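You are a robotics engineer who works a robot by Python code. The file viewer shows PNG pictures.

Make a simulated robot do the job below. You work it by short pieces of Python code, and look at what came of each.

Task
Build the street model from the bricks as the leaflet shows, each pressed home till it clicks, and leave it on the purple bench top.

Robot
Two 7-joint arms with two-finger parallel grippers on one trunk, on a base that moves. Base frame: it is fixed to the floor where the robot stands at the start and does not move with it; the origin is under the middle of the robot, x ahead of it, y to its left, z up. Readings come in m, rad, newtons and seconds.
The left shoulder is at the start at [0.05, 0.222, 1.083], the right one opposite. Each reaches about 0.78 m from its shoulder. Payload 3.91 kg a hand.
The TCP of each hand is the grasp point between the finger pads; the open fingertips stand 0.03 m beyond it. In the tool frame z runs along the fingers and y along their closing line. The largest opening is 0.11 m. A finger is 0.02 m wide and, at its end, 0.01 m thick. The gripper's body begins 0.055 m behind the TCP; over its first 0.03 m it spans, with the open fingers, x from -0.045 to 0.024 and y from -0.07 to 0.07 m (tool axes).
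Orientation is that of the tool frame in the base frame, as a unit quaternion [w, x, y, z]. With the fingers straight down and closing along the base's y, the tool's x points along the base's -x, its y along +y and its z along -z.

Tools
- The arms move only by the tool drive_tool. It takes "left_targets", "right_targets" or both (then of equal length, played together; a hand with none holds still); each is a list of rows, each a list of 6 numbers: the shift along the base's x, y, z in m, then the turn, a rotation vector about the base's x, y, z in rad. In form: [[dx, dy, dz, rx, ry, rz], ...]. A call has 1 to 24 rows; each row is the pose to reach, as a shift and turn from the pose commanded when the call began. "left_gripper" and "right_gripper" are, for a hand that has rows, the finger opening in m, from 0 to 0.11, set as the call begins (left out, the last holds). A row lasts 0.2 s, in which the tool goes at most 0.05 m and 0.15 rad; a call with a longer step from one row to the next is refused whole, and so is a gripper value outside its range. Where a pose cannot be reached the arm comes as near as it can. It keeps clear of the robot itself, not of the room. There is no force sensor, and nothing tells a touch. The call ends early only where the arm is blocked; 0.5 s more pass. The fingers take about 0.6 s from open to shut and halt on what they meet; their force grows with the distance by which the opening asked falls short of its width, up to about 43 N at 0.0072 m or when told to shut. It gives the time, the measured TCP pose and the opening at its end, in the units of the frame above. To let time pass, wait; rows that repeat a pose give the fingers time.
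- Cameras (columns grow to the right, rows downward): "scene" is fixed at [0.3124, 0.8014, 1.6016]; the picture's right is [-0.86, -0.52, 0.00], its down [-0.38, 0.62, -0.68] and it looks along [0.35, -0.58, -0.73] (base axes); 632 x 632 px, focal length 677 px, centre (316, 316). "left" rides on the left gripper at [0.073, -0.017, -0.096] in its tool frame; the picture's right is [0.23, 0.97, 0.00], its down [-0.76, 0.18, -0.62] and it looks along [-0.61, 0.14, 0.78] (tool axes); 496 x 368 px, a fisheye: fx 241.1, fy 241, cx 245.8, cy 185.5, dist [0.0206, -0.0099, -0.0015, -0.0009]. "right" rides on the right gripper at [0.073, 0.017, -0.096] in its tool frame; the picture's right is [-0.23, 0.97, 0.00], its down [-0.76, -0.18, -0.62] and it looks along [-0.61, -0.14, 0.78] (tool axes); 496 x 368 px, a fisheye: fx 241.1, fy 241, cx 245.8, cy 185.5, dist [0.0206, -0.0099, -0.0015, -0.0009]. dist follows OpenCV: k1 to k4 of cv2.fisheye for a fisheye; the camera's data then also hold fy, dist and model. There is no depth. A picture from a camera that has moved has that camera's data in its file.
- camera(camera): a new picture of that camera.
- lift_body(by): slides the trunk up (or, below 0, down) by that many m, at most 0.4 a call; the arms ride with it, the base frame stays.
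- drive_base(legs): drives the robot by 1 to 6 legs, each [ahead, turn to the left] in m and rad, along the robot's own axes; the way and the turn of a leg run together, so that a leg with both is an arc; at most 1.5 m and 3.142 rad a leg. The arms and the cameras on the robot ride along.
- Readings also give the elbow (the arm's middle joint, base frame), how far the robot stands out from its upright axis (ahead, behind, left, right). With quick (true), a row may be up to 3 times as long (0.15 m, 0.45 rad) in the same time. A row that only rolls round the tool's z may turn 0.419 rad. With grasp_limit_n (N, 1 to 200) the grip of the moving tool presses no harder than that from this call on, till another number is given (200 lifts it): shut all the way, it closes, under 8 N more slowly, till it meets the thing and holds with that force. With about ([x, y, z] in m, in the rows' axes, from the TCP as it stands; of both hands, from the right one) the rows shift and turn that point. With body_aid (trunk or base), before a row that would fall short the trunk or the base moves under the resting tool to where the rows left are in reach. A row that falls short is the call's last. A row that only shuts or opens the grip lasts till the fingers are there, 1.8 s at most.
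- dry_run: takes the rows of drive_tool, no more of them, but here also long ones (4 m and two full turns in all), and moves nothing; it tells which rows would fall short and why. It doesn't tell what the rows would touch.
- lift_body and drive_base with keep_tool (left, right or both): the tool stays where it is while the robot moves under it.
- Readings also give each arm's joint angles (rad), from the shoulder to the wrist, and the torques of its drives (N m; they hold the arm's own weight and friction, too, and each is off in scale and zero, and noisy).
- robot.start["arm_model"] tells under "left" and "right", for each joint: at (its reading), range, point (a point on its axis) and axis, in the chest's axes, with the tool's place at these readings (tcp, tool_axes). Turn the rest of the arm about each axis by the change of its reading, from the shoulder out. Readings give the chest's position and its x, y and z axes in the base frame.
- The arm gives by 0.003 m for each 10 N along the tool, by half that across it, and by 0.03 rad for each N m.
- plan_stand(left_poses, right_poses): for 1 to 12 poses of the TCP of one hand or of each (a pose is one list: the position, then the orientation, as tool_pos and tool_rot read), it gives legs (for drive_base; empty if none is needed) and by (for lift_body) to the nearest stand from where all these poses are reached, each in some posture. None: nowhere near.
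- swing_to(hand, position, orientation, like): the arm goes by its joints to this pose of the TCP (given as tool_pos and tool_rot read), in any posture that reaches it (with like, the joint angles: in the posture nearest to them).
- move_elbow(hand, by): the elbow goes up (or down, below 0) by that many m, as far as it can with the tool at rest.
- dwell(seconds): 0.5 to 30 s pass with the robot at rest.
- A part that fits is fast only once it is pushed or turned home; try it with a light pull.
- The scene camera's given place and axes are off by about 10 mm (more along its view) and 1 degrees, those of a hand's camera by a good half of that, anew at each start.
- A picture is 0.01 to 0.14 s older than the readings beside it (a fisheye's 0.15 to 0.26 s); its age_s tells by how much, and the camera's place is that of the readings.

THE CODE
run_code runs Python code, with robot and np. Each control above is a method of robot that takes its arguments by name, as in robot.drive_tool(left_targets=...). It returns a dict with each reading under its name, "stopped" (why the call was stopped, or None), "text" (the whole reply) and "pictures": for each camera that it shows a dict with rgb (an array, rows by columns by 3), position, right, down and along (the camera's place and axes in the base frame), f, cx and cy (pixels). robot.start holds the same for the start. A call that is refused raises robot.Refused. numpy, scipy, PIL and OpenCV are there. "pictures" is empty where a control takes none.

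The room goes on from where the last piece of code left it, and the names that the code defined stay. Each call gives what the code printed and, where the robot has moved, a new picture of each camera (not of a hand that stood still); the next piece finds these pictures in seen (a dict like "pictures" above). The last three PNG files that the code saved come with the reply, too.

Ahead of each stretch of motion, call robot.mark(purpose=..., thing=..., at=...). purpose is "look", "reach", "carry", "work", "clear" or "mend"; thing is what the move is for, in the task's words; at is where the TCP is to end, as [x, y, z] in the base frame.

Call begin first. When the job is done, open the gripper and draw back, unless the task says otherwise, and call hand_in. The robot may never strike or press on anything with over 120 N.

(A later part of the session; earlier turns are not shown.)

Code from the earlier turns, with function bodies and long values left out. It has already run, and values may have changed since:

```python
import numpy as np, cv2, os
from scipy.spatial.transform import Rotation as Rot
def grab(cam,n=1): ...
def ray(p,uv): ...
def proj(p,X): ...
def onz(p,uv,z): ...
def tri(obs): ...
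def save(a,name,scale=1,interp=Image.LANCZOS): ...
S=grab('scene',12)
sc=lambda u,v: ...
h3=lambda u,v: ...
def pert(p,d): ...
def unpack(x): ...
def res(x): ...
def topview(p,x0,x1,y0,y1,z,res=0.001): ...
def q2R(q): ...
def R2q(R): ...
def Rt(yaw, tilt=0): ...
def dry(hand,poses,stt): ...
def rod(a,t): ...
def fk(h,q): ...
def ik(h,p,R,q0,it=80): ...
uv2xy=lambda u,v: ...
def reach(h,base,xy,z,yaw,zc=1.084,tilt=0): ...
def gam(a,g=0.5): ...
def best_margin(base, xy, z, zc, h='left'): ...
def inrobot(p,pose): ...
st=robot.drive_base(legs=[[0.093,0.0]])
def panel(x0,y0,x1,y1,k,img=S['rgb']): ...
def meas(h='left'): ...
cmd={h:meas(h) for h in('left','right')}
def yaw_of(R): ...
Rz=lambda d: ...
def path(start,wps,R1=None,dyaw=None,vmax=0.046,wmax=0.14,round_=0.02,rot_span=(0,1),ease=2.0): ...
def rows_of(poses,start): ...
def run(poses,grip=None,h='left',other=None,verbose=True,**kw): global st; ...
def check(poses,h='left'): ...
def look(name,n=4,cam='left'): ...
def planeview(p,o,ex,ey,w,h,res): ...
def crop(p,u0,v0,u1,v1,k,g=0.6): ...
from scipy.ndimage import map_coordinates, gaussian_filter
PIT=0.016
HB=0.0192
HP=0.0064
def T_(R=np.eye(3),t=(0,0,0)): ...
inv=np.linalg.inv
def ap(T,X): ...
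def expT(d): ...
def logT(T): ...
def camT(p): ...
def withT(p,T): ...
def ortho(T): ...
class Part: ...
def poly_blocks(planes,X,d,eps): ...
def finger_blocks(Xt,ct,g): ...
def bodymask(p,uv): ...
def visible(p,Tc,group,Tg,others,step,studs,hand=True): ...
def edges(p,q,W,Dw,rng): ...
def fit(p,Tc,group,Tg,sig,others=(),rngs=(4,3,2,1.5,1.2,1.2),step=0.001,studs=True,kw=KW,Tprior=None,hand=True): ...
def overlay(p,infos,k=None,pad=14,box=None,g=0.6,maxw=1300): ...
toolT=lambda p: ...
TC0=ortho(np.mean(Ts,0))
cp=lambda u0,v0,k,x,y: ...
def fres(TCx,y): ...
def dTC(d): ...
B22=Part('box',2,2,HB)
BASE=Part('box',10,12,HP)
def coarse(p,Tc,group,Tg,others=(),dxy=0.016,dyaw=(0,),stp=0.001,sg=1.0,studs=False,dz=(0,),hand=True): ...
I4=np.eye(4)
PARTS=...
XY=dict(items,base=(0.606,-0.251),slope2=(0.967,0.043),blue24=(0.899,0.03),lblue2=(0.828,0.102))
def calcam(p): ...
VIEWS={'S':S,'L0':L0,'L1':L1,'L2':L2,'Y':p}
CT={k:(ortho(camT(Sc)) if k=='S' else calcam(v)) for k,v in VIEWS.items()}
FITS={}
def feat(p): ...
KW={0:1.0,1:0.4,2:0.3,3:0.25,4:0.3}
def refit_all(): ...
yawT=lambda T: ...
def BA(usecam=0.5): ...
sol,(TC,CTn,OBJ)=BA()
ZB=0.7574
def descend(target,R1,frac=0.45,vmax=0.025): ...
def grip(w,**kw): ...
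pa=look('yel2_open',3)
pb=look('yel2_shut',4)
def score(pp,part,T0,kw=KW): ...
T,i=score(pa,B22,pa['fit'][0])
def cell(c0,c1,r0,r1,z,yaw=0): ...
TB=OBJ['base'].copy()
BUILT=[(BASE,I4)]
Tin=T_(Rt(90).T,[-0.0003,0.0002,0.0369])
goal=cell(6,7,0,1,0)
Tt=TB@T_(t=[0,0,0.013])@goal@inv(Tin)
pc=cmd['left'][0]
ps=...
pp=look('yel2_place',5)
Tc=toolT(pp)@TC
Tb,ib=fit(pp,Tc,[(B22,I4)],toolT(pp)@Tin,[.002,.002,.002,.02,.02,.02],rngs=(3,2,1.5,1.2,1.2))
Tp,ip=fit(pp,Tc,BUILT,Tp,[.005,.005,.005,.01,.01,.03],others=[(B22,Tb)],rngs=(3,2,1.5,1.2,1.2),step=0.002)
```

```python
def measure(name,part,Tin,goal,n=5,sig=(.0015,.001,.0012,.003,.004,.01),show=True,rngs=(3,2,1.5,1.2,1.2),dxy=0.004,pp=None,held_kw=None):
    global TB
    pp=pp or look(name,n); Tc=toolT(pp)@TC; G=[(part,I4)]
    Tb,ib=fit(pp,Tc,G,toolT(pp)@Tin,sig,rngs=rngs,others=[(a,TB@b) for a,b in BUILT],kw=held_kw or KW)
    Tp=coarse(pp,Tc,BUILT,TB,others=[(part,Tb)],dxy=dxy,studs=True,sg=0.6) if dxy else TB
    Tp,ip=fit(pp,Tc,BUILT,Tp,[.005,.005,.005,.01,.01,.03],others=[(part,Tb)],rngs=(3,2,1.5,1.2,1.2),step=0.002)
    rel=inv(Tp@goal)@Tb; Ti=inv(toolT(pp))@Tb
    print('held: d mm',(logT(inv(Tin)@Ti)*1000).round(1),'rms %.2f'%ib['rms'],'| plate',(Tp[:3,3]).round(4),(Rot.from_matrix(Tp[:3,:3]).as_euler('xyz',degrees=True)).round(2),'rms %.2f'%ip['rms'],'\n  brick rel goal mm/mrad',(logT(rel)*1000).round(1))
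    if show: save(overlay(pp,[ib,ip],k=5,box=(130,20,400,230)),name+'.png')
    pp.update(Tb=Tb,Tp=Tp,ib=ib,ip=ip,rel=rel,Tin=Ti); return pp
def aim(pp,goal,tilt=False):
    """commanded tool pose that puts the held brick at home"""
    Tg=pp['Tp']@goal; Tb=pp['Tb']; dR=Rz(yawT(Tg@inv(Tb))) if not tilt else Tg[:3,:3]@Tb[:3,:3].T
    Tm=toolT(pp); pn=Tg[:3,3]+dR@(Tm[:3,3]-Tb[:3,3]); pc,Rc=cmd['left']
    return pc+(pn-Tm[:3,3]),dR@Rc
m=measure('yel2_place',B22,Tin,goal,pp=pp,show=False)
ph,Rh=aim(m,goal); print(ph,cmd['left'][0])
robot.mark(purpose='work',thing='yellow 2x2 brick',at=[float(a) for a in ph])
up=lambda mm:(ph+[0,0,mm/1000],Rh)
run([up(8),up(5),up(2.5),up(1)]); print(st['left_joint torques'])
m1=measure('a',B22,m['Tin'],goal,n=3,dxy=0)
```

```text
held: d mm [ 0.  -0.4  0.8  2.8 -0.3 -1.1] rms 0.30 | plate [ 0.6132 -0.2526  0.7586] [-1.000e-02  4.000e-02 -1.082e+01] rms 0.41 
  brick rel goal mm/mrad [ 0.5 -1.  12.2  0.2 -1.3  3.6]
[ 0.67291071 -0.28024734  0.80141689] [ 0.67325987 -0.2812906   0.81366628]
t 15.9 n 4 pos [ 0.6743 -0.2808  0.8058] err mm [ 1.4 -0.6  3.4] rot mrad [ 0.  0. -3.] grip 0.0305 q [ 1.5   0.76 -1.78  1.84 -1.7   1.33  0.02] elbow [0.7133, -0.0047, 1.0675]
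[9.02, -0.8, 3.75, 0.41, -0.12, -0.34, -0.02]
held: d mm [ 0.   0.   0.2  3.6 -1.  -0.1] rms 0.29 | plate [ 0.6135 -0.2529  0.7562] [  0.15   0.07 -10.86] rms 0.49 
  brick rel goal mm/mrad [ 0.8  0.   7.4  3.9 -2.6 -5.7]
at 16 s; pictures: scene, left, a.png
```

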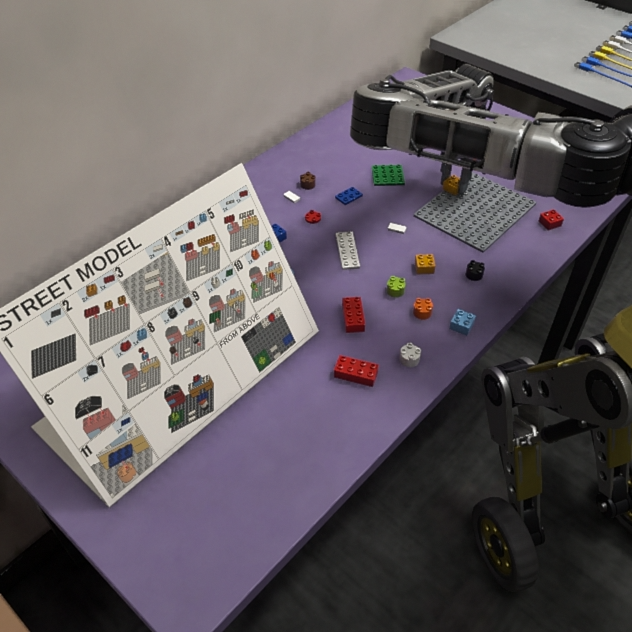

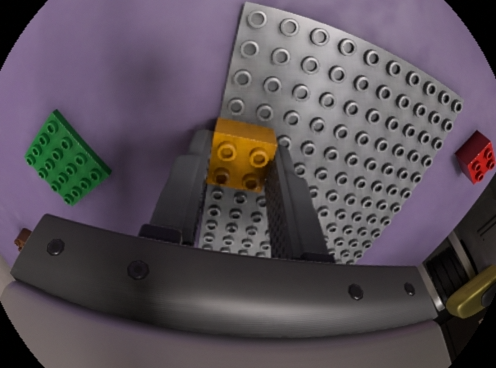

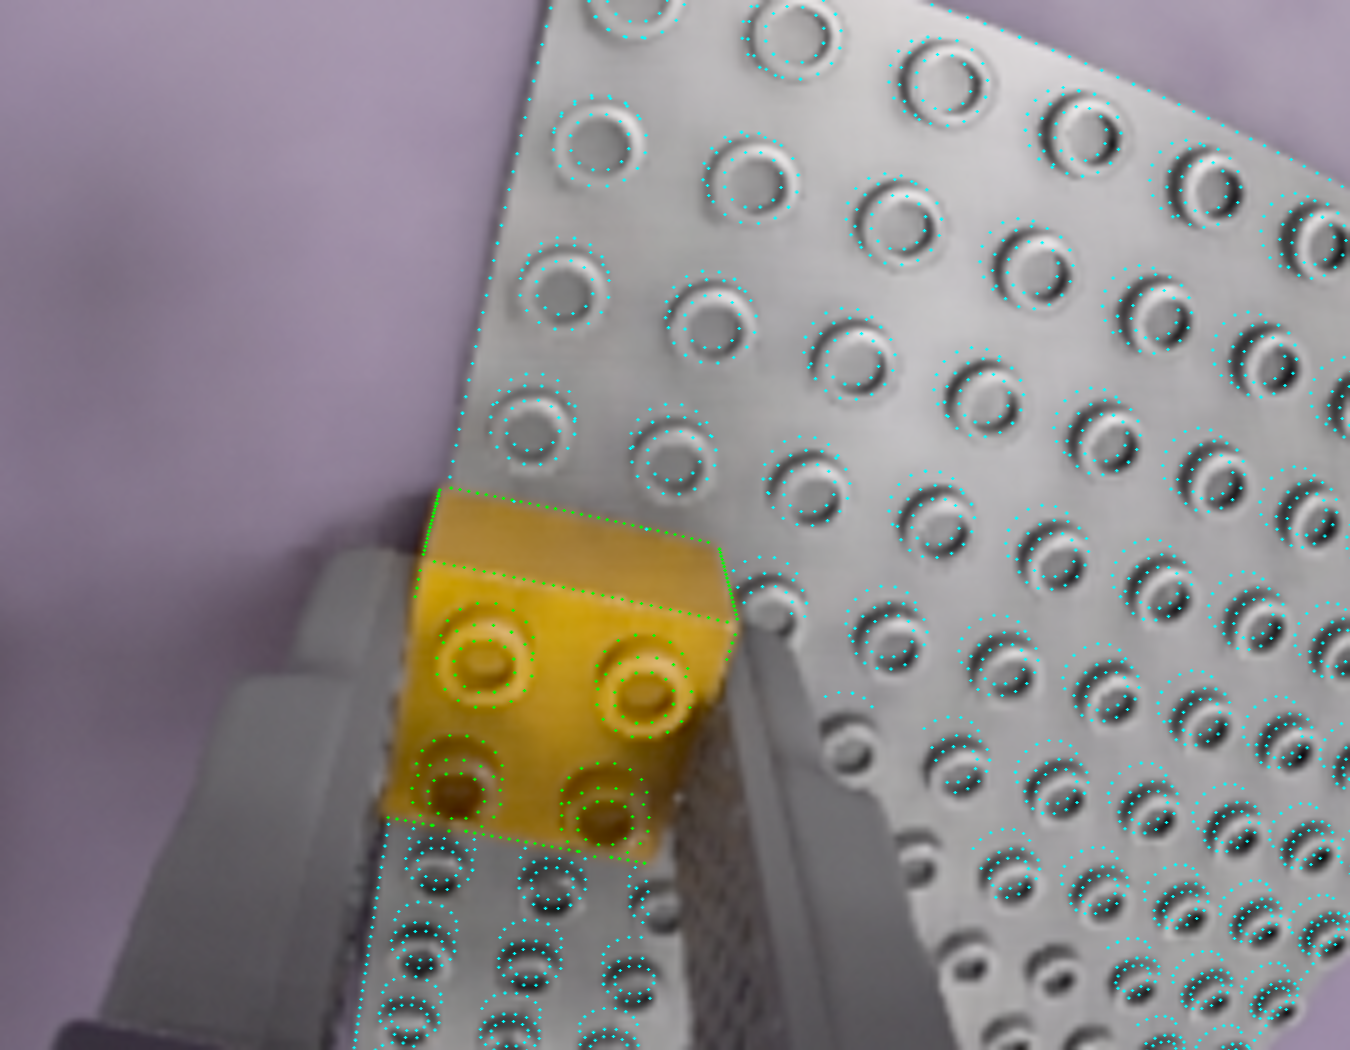

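```python
def escore(p,Tc,i,T):
    F=feat(p); q=withT(p,Tc); uv=proj(q,ap(T,i['X'])); n=i['n']
    f=lambda c_:np.stack([map_coordinates(F[...,k],[c_[:,1],c_[:,0]],order=1,mode='nearest') for k in range(4)],-1)
    return np.sqrt(np.linalg.norm(f(uv+0.5*n)-f(uv-0.5*n),axis=1)).mean()
def fit_model(pp,T0,others,group=None,dxy=0.003,verbose=False):
    Tc=toolT(pp)@TC; group=group or BUILT; out=[]
    for dz in(-0.0015,0,0.0015):
        T=coarse(pp,Tc,group,T_(t=[0,0,dz])@T0,others=others,dxy=dxy,stp=0.00075,studs=True,sg=0.3)
        T,i=fit(pp,Tc,group,T,[.005,.005,.005,.01,.01,.03],others=others,rngs=(1.5,1.2,1.2,1.0,1.0),step=0.002)
        out.append((escore(pp,Tc,i,T),T,i))
        if verbose: print(dz,round(out[-1][0],4),logT(T).round(4),i['rms'].round(3))
    out.sort(key=lambda a:-a[0]); return out[0][1:]
for q_ in (m,m1):
    Tp,ip=fit_model(q_,m['Tp'],[(B22,q_['Tb'])],verbose=True)
    X=ip['X']; 
    for nm,sel in [('far',X[:,0]>BASE.a-1e-6),('near',X[:,0]<-BASE.a+1e-6),('right',X[:,1]<-BASE.b+1e-6),('left',X[:,1]>BASE.b-1e-6)]:
        for k in(0,1):
            s_=sel&(ip['K']==k)
            if s_.sum()>3: print(nm,k,s_.sum(),np.median(ip['r'][s_]).round(2),ip['n'][s_].mean(0).round(1))
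    print([(k,np.sqrt(np.mean(np.minimum(ip['r'][ip['K']==k]**2,1))).round(2)) for k in (2,3,4)])
    print('rel',(logT(inv(Tp@goal)@q_['Tb'])*1000).round(1))
save(overlay(m1,[m1['ib'],ip],k=5,box=(180,0,470,230)),'a.png')
```

```text
-0.0015 0.59 [ 6.132e-01 -2.526e-01  7.586e-01 -0.000e+00  7.000e-04 -1.889e-01] 0.399
0 0.5899 [ 6.132e-01 -2.526e-01  7.586e-01  0.000e+00  7.000e-04 -1.889e-01] 0.4
0.0015 0.583 [ 6.134e-01 -2.527e-01  7.590e-01 -5.000e-04 -1.100e-03 -1.879e-01] 0.451
far 0 70 -0.01 [-1.  -0.2]
far 1 68 -0.16 [-1.  -0.2]
near 0 44 -0.05 [-0.8 -0.6]
right 0 79 -0.15 [-0.4  0.9]
left 0 4 0.08 [-0.6  0.4]
[(2, np.float64(0.51)), (3, np.float64(0.36)), (4, np.float64(0.47))]
rel [ 0.5 -1.  12.2  0.1 -1.3  3.7]
-0.0015 0.596 [ 0.6135 -0.2527  0.7599  0.0009  0.002  -0.1896] 0.416
0 0.5929 [ 0.6134 -0.2527  0.7601  0.0045  0.0036 -0.1894] 0.408
0.0015 0.593 [ 0.6134 -0.2527  0.7601  0.0045  0.0036 -0.1894] 0.408
far 0 64 -0.01 [-1.  -0.2]
far 1 67 -0.2 [-1.  -0.2]
near 0 41 0.18 [-0.8 -0.6]
right 0 76 -0.17 [-0.4  0.9]
[(2, np.float64(0.53)), (3, np.float64(0.45)), (4, np.float64(0.46))]
rel [ 0.9 -0.2  3.7  5.8 -3.5 -5.6]
at 16 s; pictures: a.png
```

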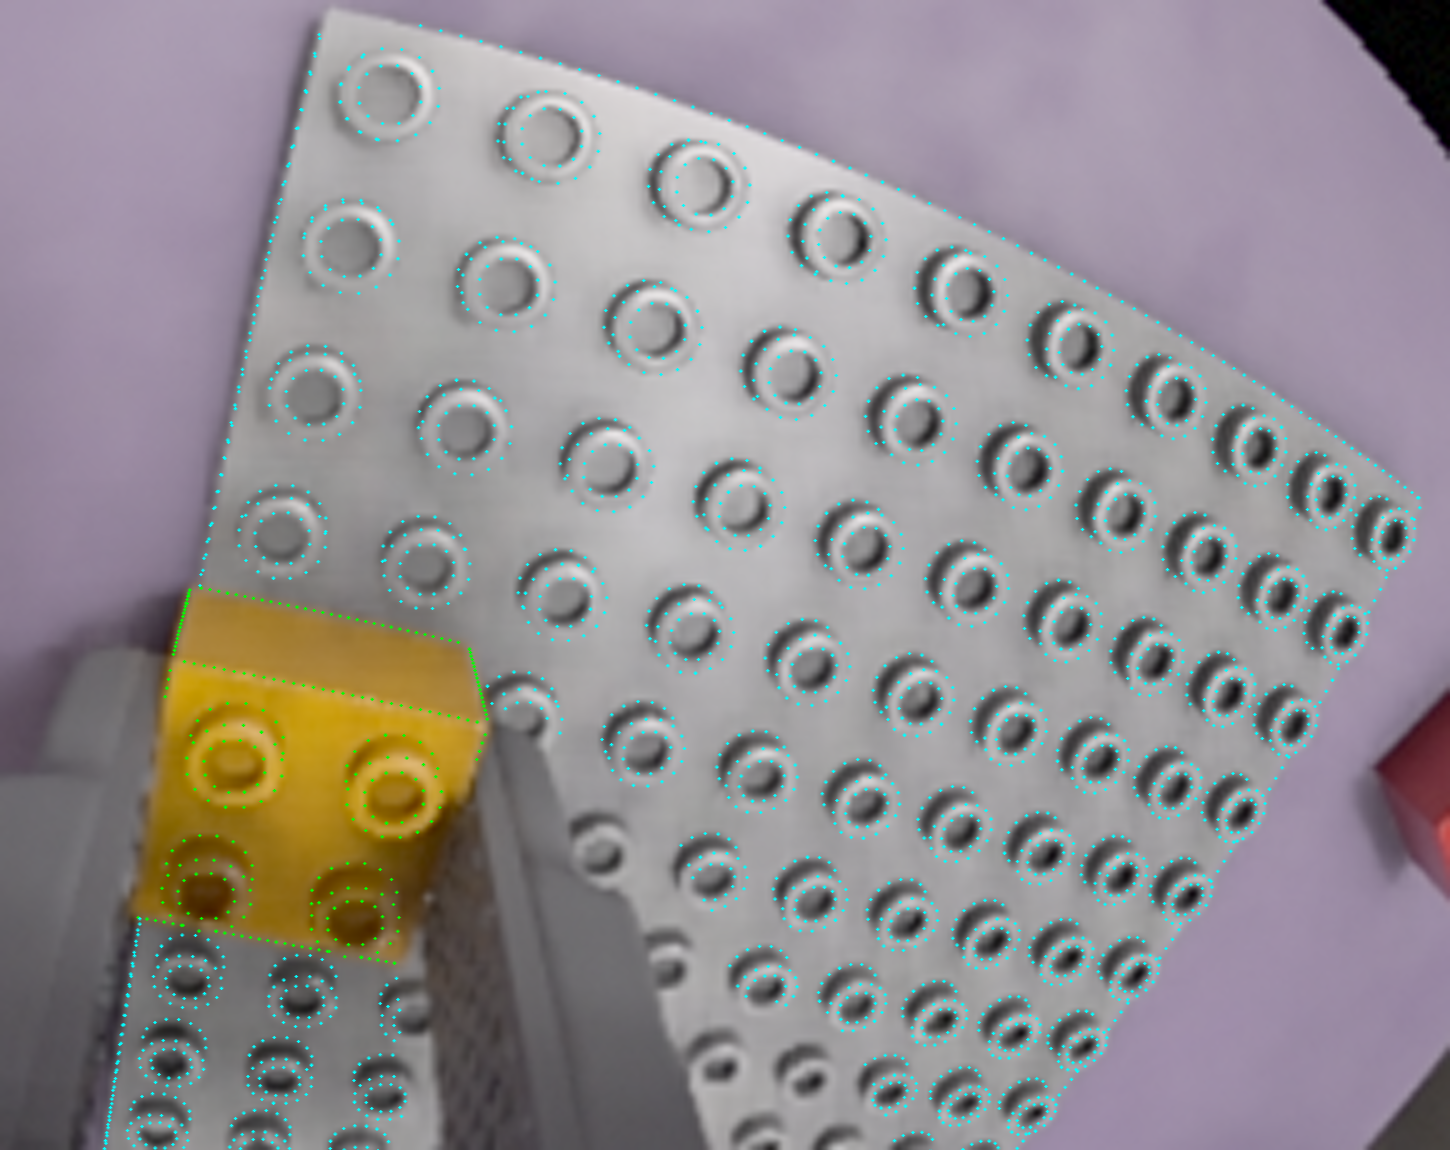

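```python
TB=m['Tp'].copy()
def measure(name,part,Tin,goal,n=4,sig=(.0015,.001,.0012,.003,.004,.01),show=True,rngs=(3,2,1.5,1.2,1.2),dxy=0.003,pp=None,held_kw=None,T0=None):
    pp=pp or look(name,n); Tc=toolT(pp)@TC; G=[(part,I4)]; T0=TB if T0 is None else T0
    Tb,ib=fit(pp,Tc,G,toolT(pp)@Tin,sig,rngs=rngs,others=[(a,T0@b) for a,b in BUILT],kw=held_kw or KW)
    Tp,ip=fit_model(pp,T0,[(part,Tb)],dxy=dxy)
    rel=inv(Tp@goal)@Tb; Ti=inv(toolT(pp))@Tb
    print('held: d',(logT(inv(Tin)@Ti)*1000).round(1),'rms %.2f'%ib['rms'],'| plate',(Tp[:3,3]).round(4),(Rot.from_matrix(Tp[:3,:3]).as_euler('xyz',degrees=True)).round(2),'rms %.2f'%ip['rms'],'\n  brick rel goal mm/mrad',(logT(rel)*1000).round(1))
    if show: save(overlay(pp,[ib,ip],k=5,box=(130,40,380,230)),name+'.png')
    pp.update(Tb=Tb,Tp=Tp,ib=ib,ip=ip,rel=rel,Tin=Ti); return pp
ph=ph+TB[:3,:3]@[-0.0009,0.0002,0]; Rh=Rz(0.25)@Rh
run([up(0.5),up(-1.5),up(-3)]); print(st['left_joint torques'])
m2=measure('a',B22,m['Tin'],goal,n=3)
```

```text
t 16.7 n 3 pos [ 0.6741 -0.2807  0.8058] err mm [ 2.  -0.8  7.4] rot mrad [-0.3 -2.8  2.7] grip 0.0305 q [ 1.5   0.76 -1.78  1.84 -1.7   1.33  0.03] elbow [0.7131, -0.0078, 1.0642]
[5.71, -1.39, 2.08, 0.58, 0.28, -0.76, 0.02]
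held: d [ 0.  -0.   0.2  3.5 -0.8 -0.2] rms 0.28 | plate [ 0.6134 -0.2528  0.7598] [ -0.04   0.   -10.82] rms 0.42 
  brick rel goal mm/mrad [ 0.9 -0.1  3.7  7.3 -4.   3.4]
at 17 s; pictures: scene, a.png
```

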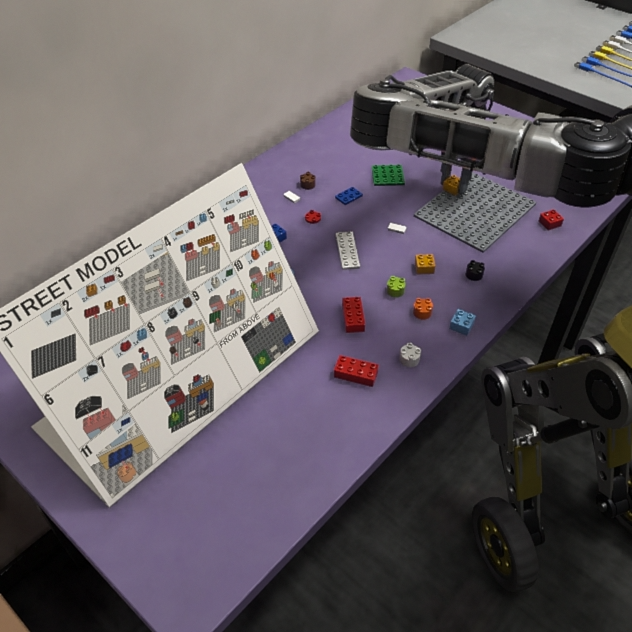

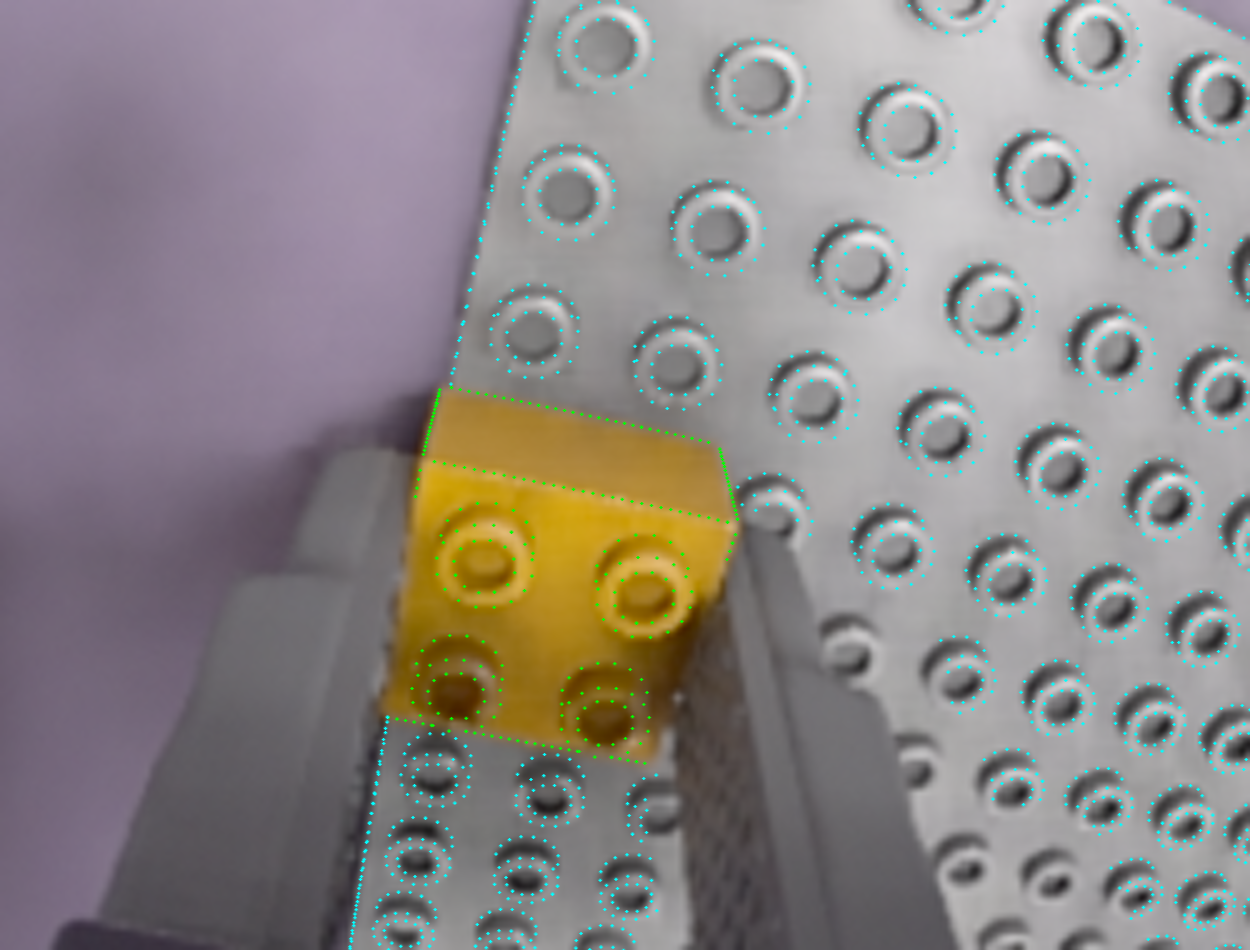

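```python
robot.mark(purpose='mend',thing='yellow 2x2 brick',at=[float(a) for a in ph])
ph=ph+TB[:3,:3]@[0.0003,0,0]
run([up(2),up(5.5)]); print(st['left_joint torques'])
m3=measure('a',B22,m['Tin'],goal,n=3)
```

```text
t 17.5 n 2 pos [ 0.6718 -0.2801  0.806 ] err mm [-0.6 -0.2 -0.9] rot mrad [ 0.   0.  -0.2] grip 0.0305 q [ 1.5   0.76 -1.78  1.85 -1.7   1.34  0.03] elbow [0.713, -0.0023, 1.0659]
[12.06, 0.68, 6.32, 1.4, 0.02, 0.07, 0.09]
held: d [ 0.   0.   0.2  3.4 -0.5 -1. ] rms 0.30 | plate [ 0.612  -0.2528  0.7597] [  0.03   0.22 -10.92] rms 0.40 
  brick rel goal mm/mrad [-0.3  0.5  4.3  5.7 -4.7  1.5]
at 18 s; pictures: scene, a.png
```

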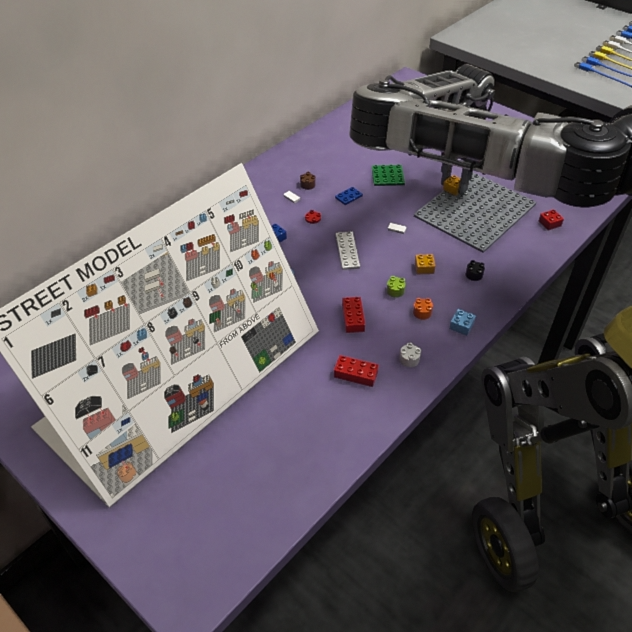

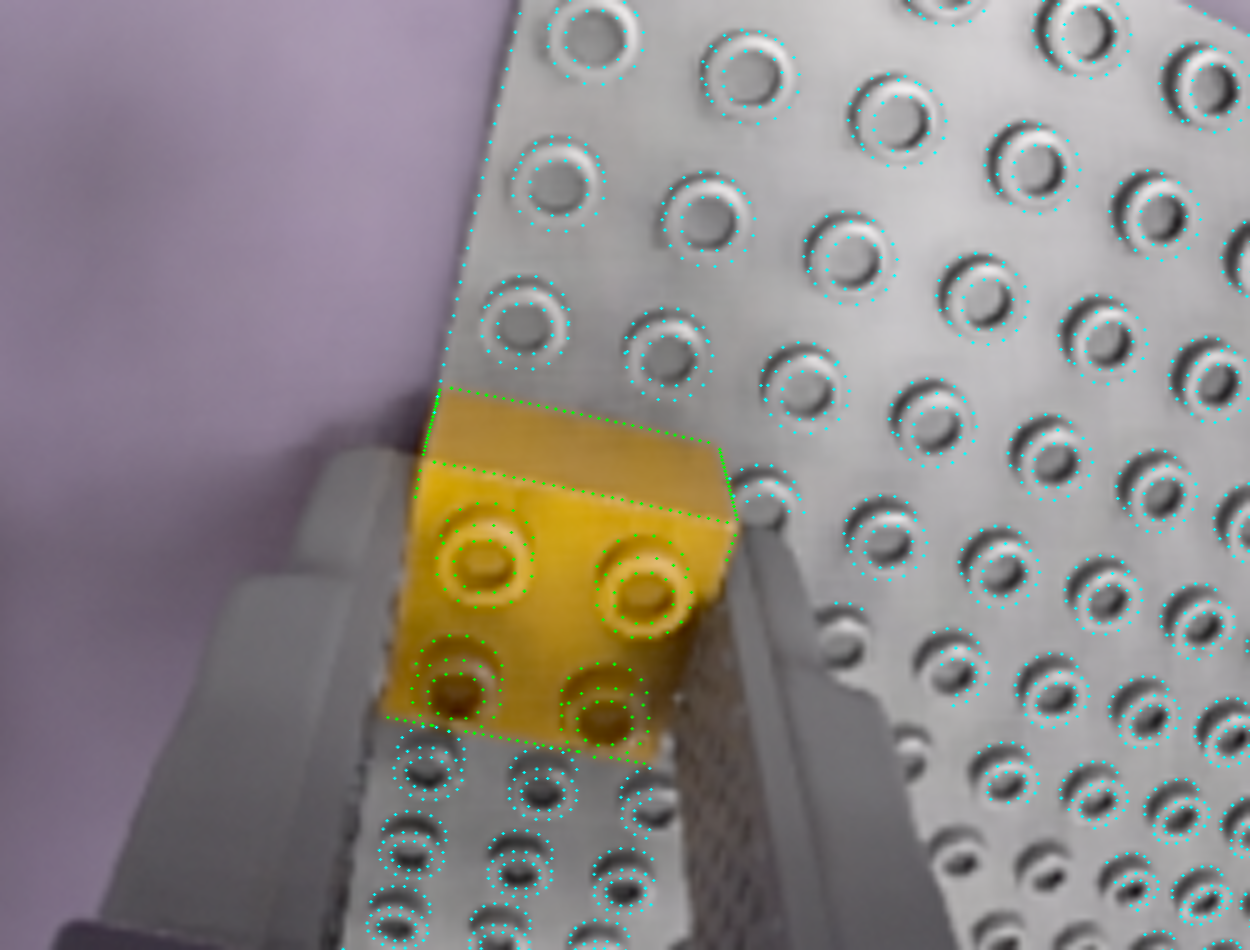

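```python
robot.mark(purpose='work',thing='yellow 2x2 brick',at=[float(a) for a in ph])
run([up(4.5),up(3.5),up(2)]); print(st['left_joint torques'])
m4=measure('a',B22,m['Tin'],goal,n=3,T0=m3['Tp'])
```

```text
t 18.4 n 3 pos [ 0.6732 -0.2791  0.8042] err mm [0.8 0.8 0.8] rot mrad [-1.5 -1.3 -0.2] grip 0.0305 q [ 1.5   0.76 -1.78  1.85 -1.7   1.33  0.03] elbow [0.7139, -0.0041, 1.0631]
[10.69, -0.65, 5.17, 0.3, -0.01, -0.15, 0.0]
held: d [ 0.1  0.   0.2  3.8 -0.7 -1.4] rms 0.32 | plate [ 0.613  -0.2519  0.759 ] [  0.1    0.16 -10.93] rms 0.41 
  brick rel goal mm/mrad [ 0.1  0.6  3.1  3.6 -5.4  1.4]
at 18 s; pictures: scene, a.png
```

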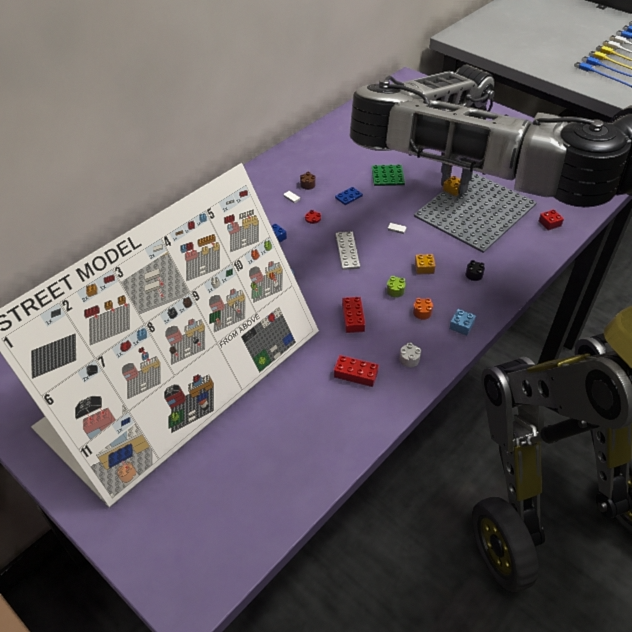

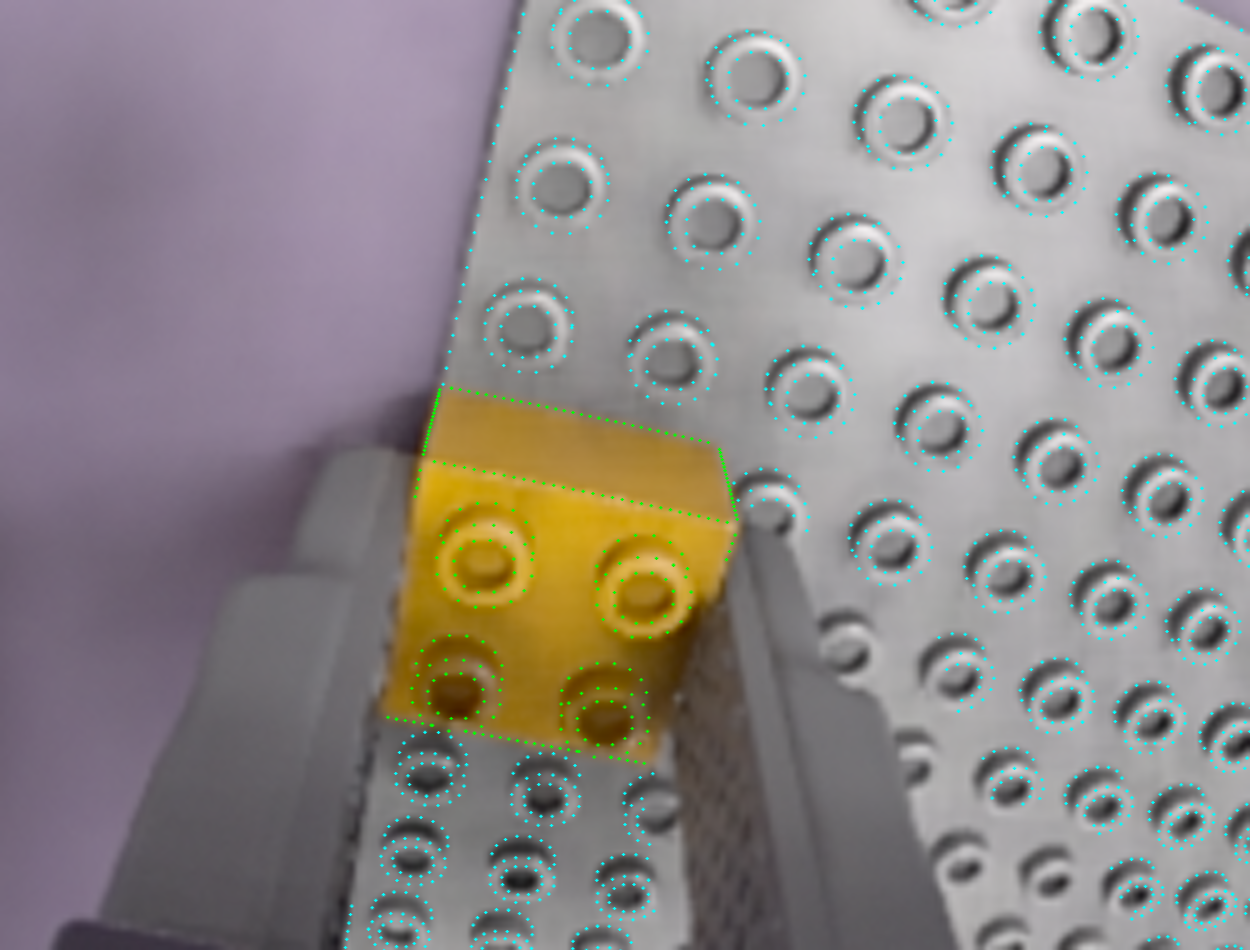

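```python
run([up(0.5),up(-1.5),up(-3)]); print(st['left_joint torques'])
m5=measure('a',B22,m['Tin'],goal,n=3,T0=m4['Tp'])
```

```text
t 19.1 n 3 pos [ 0.6733 -0.2794  0.8034] err mm [0.9 0.5 5. ] rot mrad [-1.5 -1.3 -0.2] grip 0.0305 q [ 1.49  0.76 -1.78  1.85 -1.7   1.33  0.03] elbow [0.7139, -0.0041, 1.0631]
[7.46, -0.84, 3.01, -0.03, -0.36, -0.76, 0.01]
held: d [ 0.   0.1  0.1  3.6 -0.9 -0.8] rms 0.30 | plate [ 0.6131 -0.2522  0.7588] [  0.11   0.2  -10.91] rms 0.40 
  brick rel goal mm/mrad [ 0.1  0.6  2.5  3.2 -6.2  1.5]
at 19 s; pictures: scene, a.png
```

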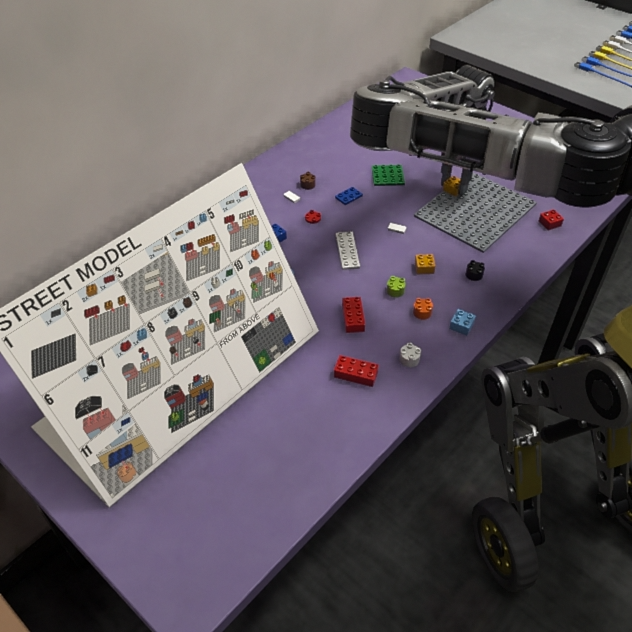

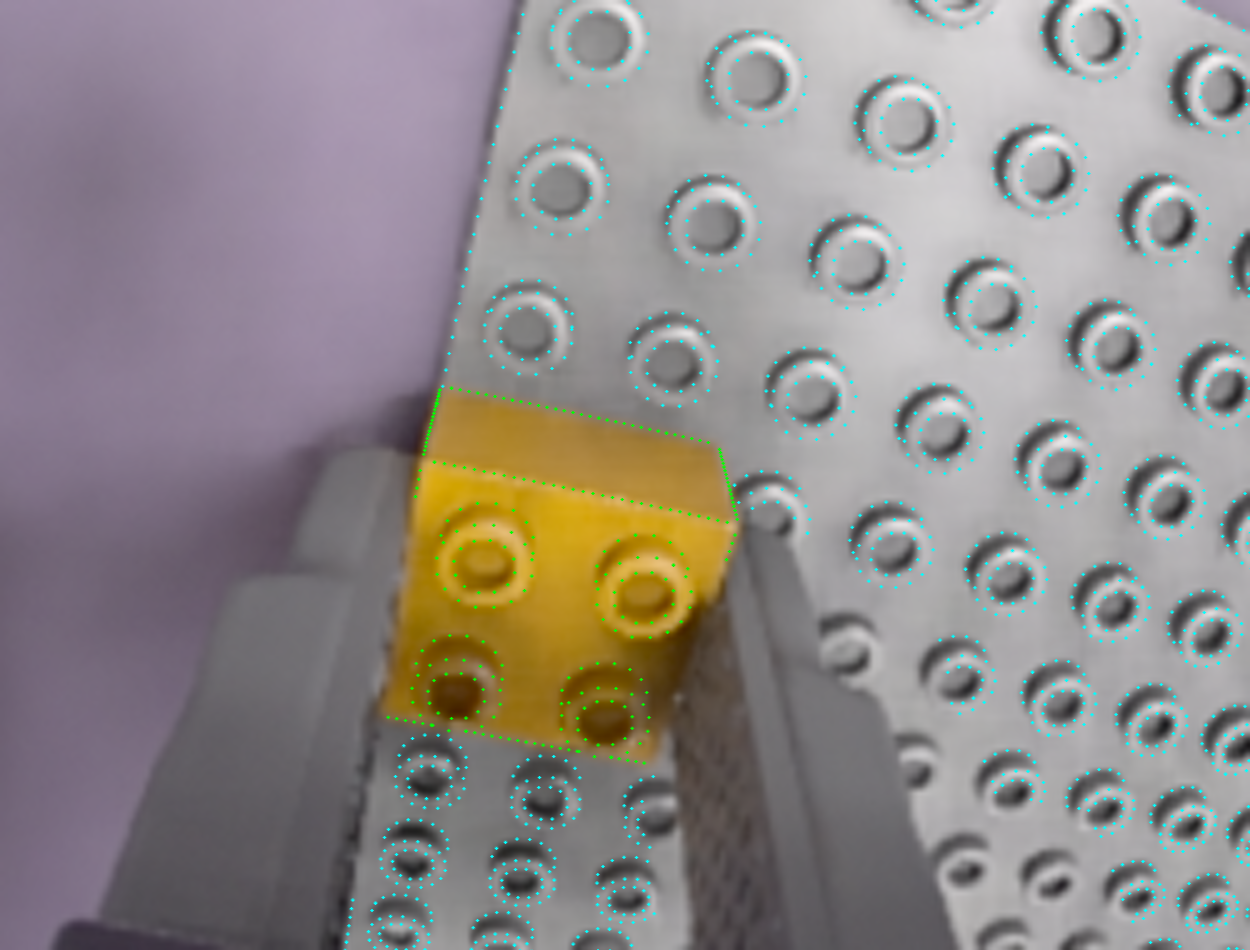

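```python
run([up(-5),up(-7),up(-8)]); print(st['left_joint torques'])
m6=measure('a',B22,m['Tin'],goal,n=3,T0=m5['Tp'])
```

```text
t 19.9 n 3 pos [ 0.6728 -0.2795  0.8011] err mm [0.4 0.4 7.7] rot mrad [-1.5 -1.3 -0.2] grip 0.0305 q [ 1.49  0.76 -1.78  1.84 -1.7   1.33  0.03] elbow [0.7129, -0.0062, 1.0627]
[6.08, -1.78, 2.36, -0.44, -0.5, -1.11, -0.05]
held: d [ 0.   0.1  0.   3.  -0.9  0.5] rms 0.30 | plate [ 0.6126 -0.2522  0.7595] [  0.09   0.19 -10.92] rms 0.40 
  brick rel goal mm/mrad [ 0.1  0.6 -0.5  2.9 -6.2  3. ]
at 20 s; pictures: scene, a.png
```

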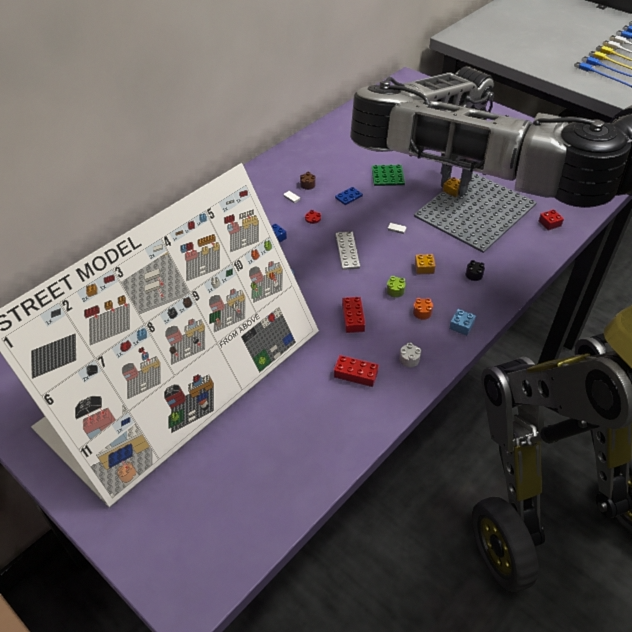

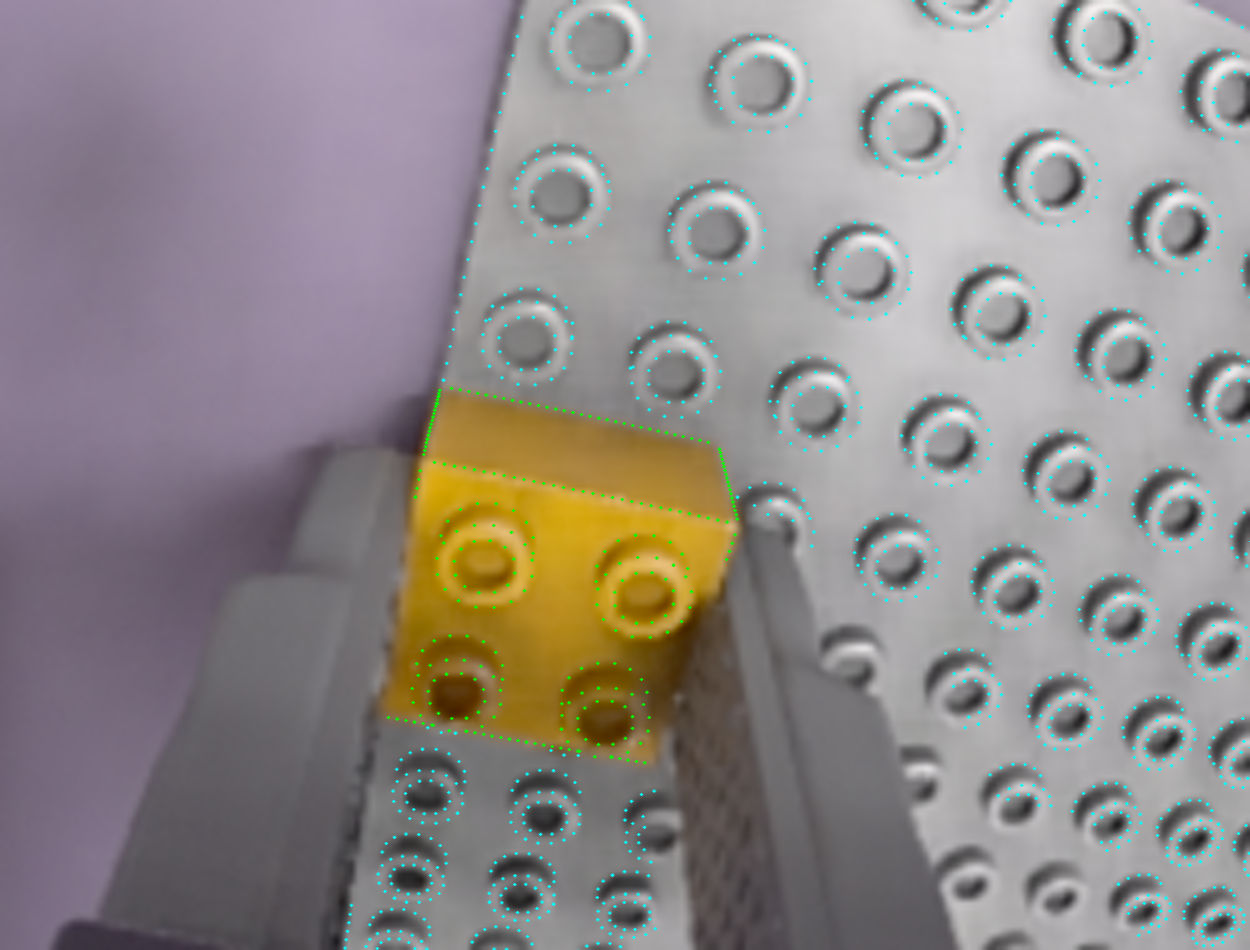

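```python
run([up(-10),up(-12)]); print(st['left_joint torques'])
m7=measure('a',B22,m['Tin'],goal,n=3,T0=m6['Tp'],show=False)
run([up(-6),up(-1),up(2)]); print(st['left_joint torques'])
m8=measure('a',B22,m['Tin'],goal,n=3,T0=m7['Tp'])
```

```text
t 20.6 n 2 pos [ 0.6728 -0.2795  0.8011] err mm [ 0.4  0.4 11.7] rot mrad [-1.5 -1.3 -0.2] grip 0.0305 q [ 1.48  0.76 -1.78  1.84 -1.7   1.33  0.03] elbow [0.7129, -0.0062, 1.0627]
[3.45, -1.67, 0.27, -0.72, -0.71, -1.53, 0.03]
held: d [ 0.1 -0.1  0.2  2.1 -1.  -1.1] rms 0.30 | plate [ 0.6126 -0.2522  0.7595] [  0.11   0.21 -10.92] rms 0.40 
  brick rel goal mm/mrad [ 0.1  0.5 -0.4  1.7 -6.4  1.6]
t 21.6 n 3 pos [ 0.6734 -0.28    0.8021] err mm [ 1.  -0.1 -1.3] rot mrad [-2.8  0.3 -0.2] grip 0.0305 q [ 1.53  0.76 -1.81  1.85 -1.68  1.32  0.04] elbow [0.716, -0.0004, 1.0649]
[11.75, -0.1, 5.81, 0.74, 0.0, 0.02, 0.02]
held: d [ 0.   0.1  0.1  2.9 -1.   0.4] rms 0.30 | plate [ 0.6132 -0.2528  0.7604] [ -0.1    0.13 -10.93] rms 0.40 
  brick rel goal mm/mrad [ 0.1  0.6 -0.6  4.6 -3.9  3. ]
at 22 s; pictures: scene, a.png
```

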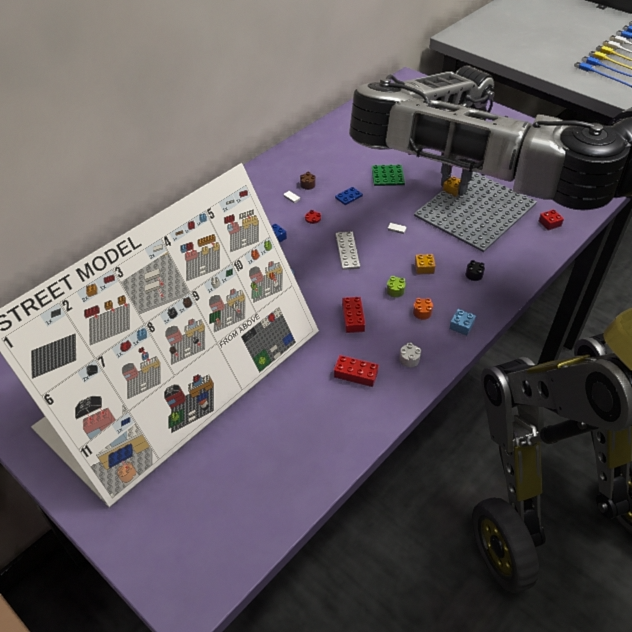

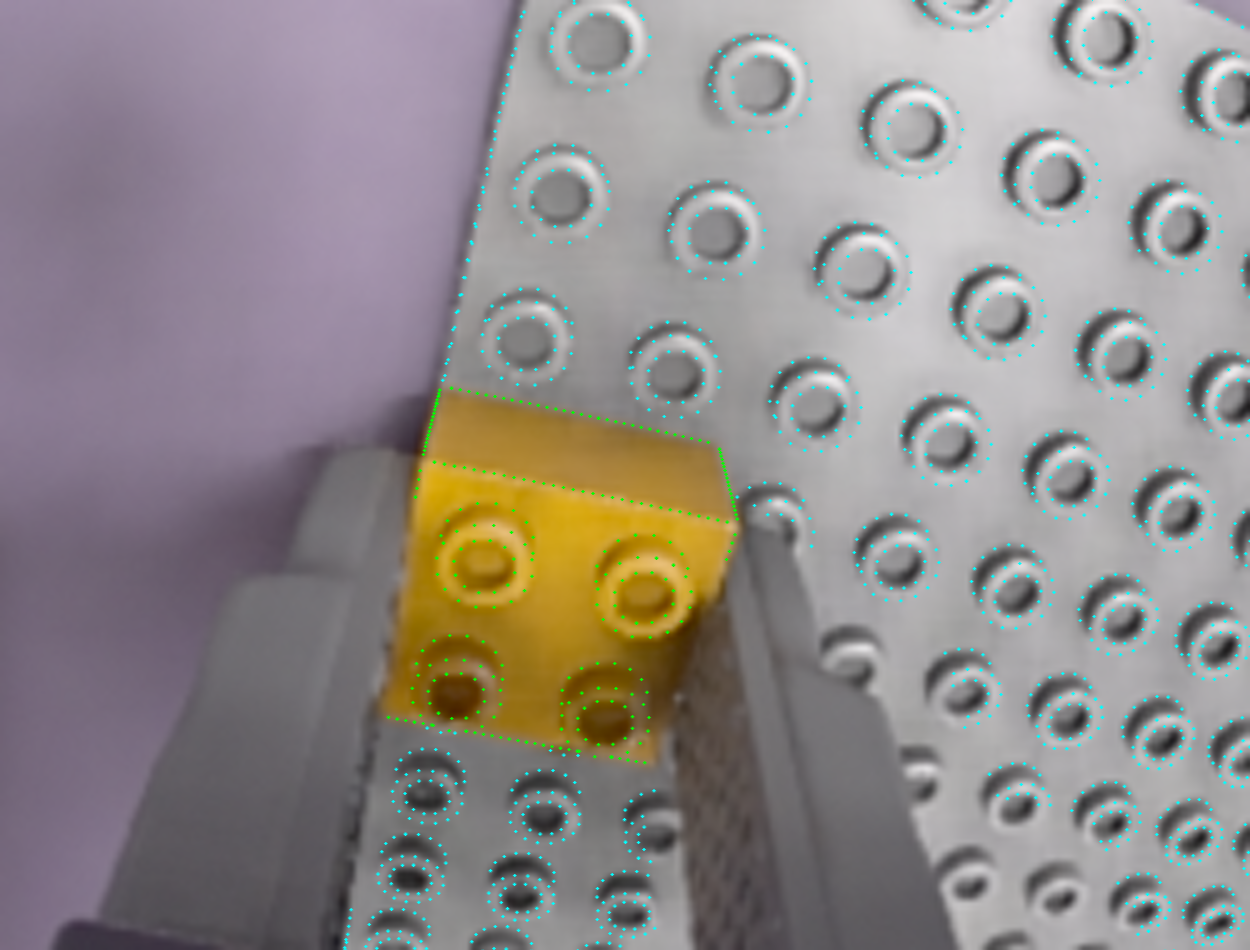

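```python
for GAP in (0.0002,0.0004,0.0006):
    b_=Part('box',2,2,HB); o=[]
    for q_ in (m6,m7,m8):
        Tb,ib=fit(q_,toolT(q_)@TC,[(b_,I4)],q_['Tb'],(.0015,.001,.0012,.003,.004,.01),rngs=(1.5,1.2,1.2)); o.append(logT(inv(q_['Tp']@goal)@Tb)*1000)
    print(GAP,np.round(o,1),ib['rms'].round(3))
GAP=0.0004
for k,v in list(PARTS.items()): PARTS[k]=Part(v.kind,v.nx,v.ny,v.h)
B22=PARTS['yel2']; BASE=PARTS['base']
CT.update(CTn)
for n,vs in dict(black=['S','L1'],brown=['S'],whiteR=['S','L0'],orange=['S','L0','L1'],lime=['S','L1','L2'],redR=['S','L2'],slope1=['L1','L2'],slope2=['L2','L1'],blue24=['L2']).items():
    for k in vs:
        T=T_(I4[:3,:3],[XY[n][0]+0.008,XY[n][1],ZB]); G=[(PARTS[n],I4)]
        T=coarse(VIEWS[k],CT[k],G,T,dxy=0.012,stp=0.001,dyaw=range(0,360 if 'slope' in n else 180 if n=='blue24' else 90,5),studs=True,sg=0.4)
        T,i=fit(VIEWS[k],CT[k],G,T,[.003,.003,.0005,.002,.002,.1],rngs=(1.5,1.2,1.2)); FITS[k,n]=(T,i); print(n,k,T[:3,3].round(4),round(yawT(T),1))
        if n not in OBJ or k!='S': OBJ[n]=T_(Rz(yawT(T)),[*T[:2,3],ZB])
save(np.hstack([cv2.resize(overlay(VIEWS[k],[FITS[k,n][1]],k=10,pad=8,g=0.45),(400,400)) for k,n in [('L1','slope1'),('L2','slope1'),('L2','slope2'),('L1','slope2')]]),'a.png')
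```

```text
0.0002 [[ 0.1  0.7 -0.6  5.7 -6.8  3.1]
 [ 0.1  0.7 -0.6  4.8 -7.2  2.1]
 [ 0.1  0.7 -0.6  7.3 -4.6  3.1]] 0.294
0.0004 [[ 0.2  0.3 -0.1  5.9 -6.9  3.7]
 [ 0.2  0.3 -0.   5.  -7.1  2.6]
 [ 0.1  0.3 -0.1  7.5 -4.6  3.8]] 0.294
0.0006 [[ 0.2 -0.   0.5  6.1 -7.   4.3]
 [ 0.2 -0.   0.5  5.1 -7.2  3.3]
 [ 0.2  0.   0.4  7.5 -4.7  4.7]] 0.3
black S [ 0.5446 -0.0816  0.7572] 2.0
black L1 [ 0.5442 -0.0806  0.7573] 5.1
brown S [ 0.9415 -0.1552  0.7573] 71.7
whiteR S [0.5577 0.1543 0.7574] 78.9
whiteR L0 [0.5583 0.1544 0.7574] 78.7
orange S [0.584  0.0506 0.7573] 28.2
orange L0 [0.5846 0.0511 0.7573] 30.7
orange L1 [0.5842 0.0516 0.7573] 34.5
lime S [0.6469 0.0274 0.7573] 16.2
lime L1 [0.6468 0.0284 0.7573] 15.2
lime L2 [0.6467 0.0283 0.7573] 15.6
redR S [ 0.8754 -0.0683  0.7574] -1.3
redR L2 [ 0.875  -0.0667  0.7573] -1.7
slope1 L1 [ 0.4667 -0.4252  0.7574] -168.8
slope1 L2 [ 0.4672 -0.4256  0.7576] -168.8
slope2 L2 [0.9804 0.0473 0.7574] 166.8
slope2 L1 [0.9805 0.047  0.7574] 171.1
blue24 L2 [0.9098 0.0352 0.7572] 163.0
at 22 s; pictures: a.png
```

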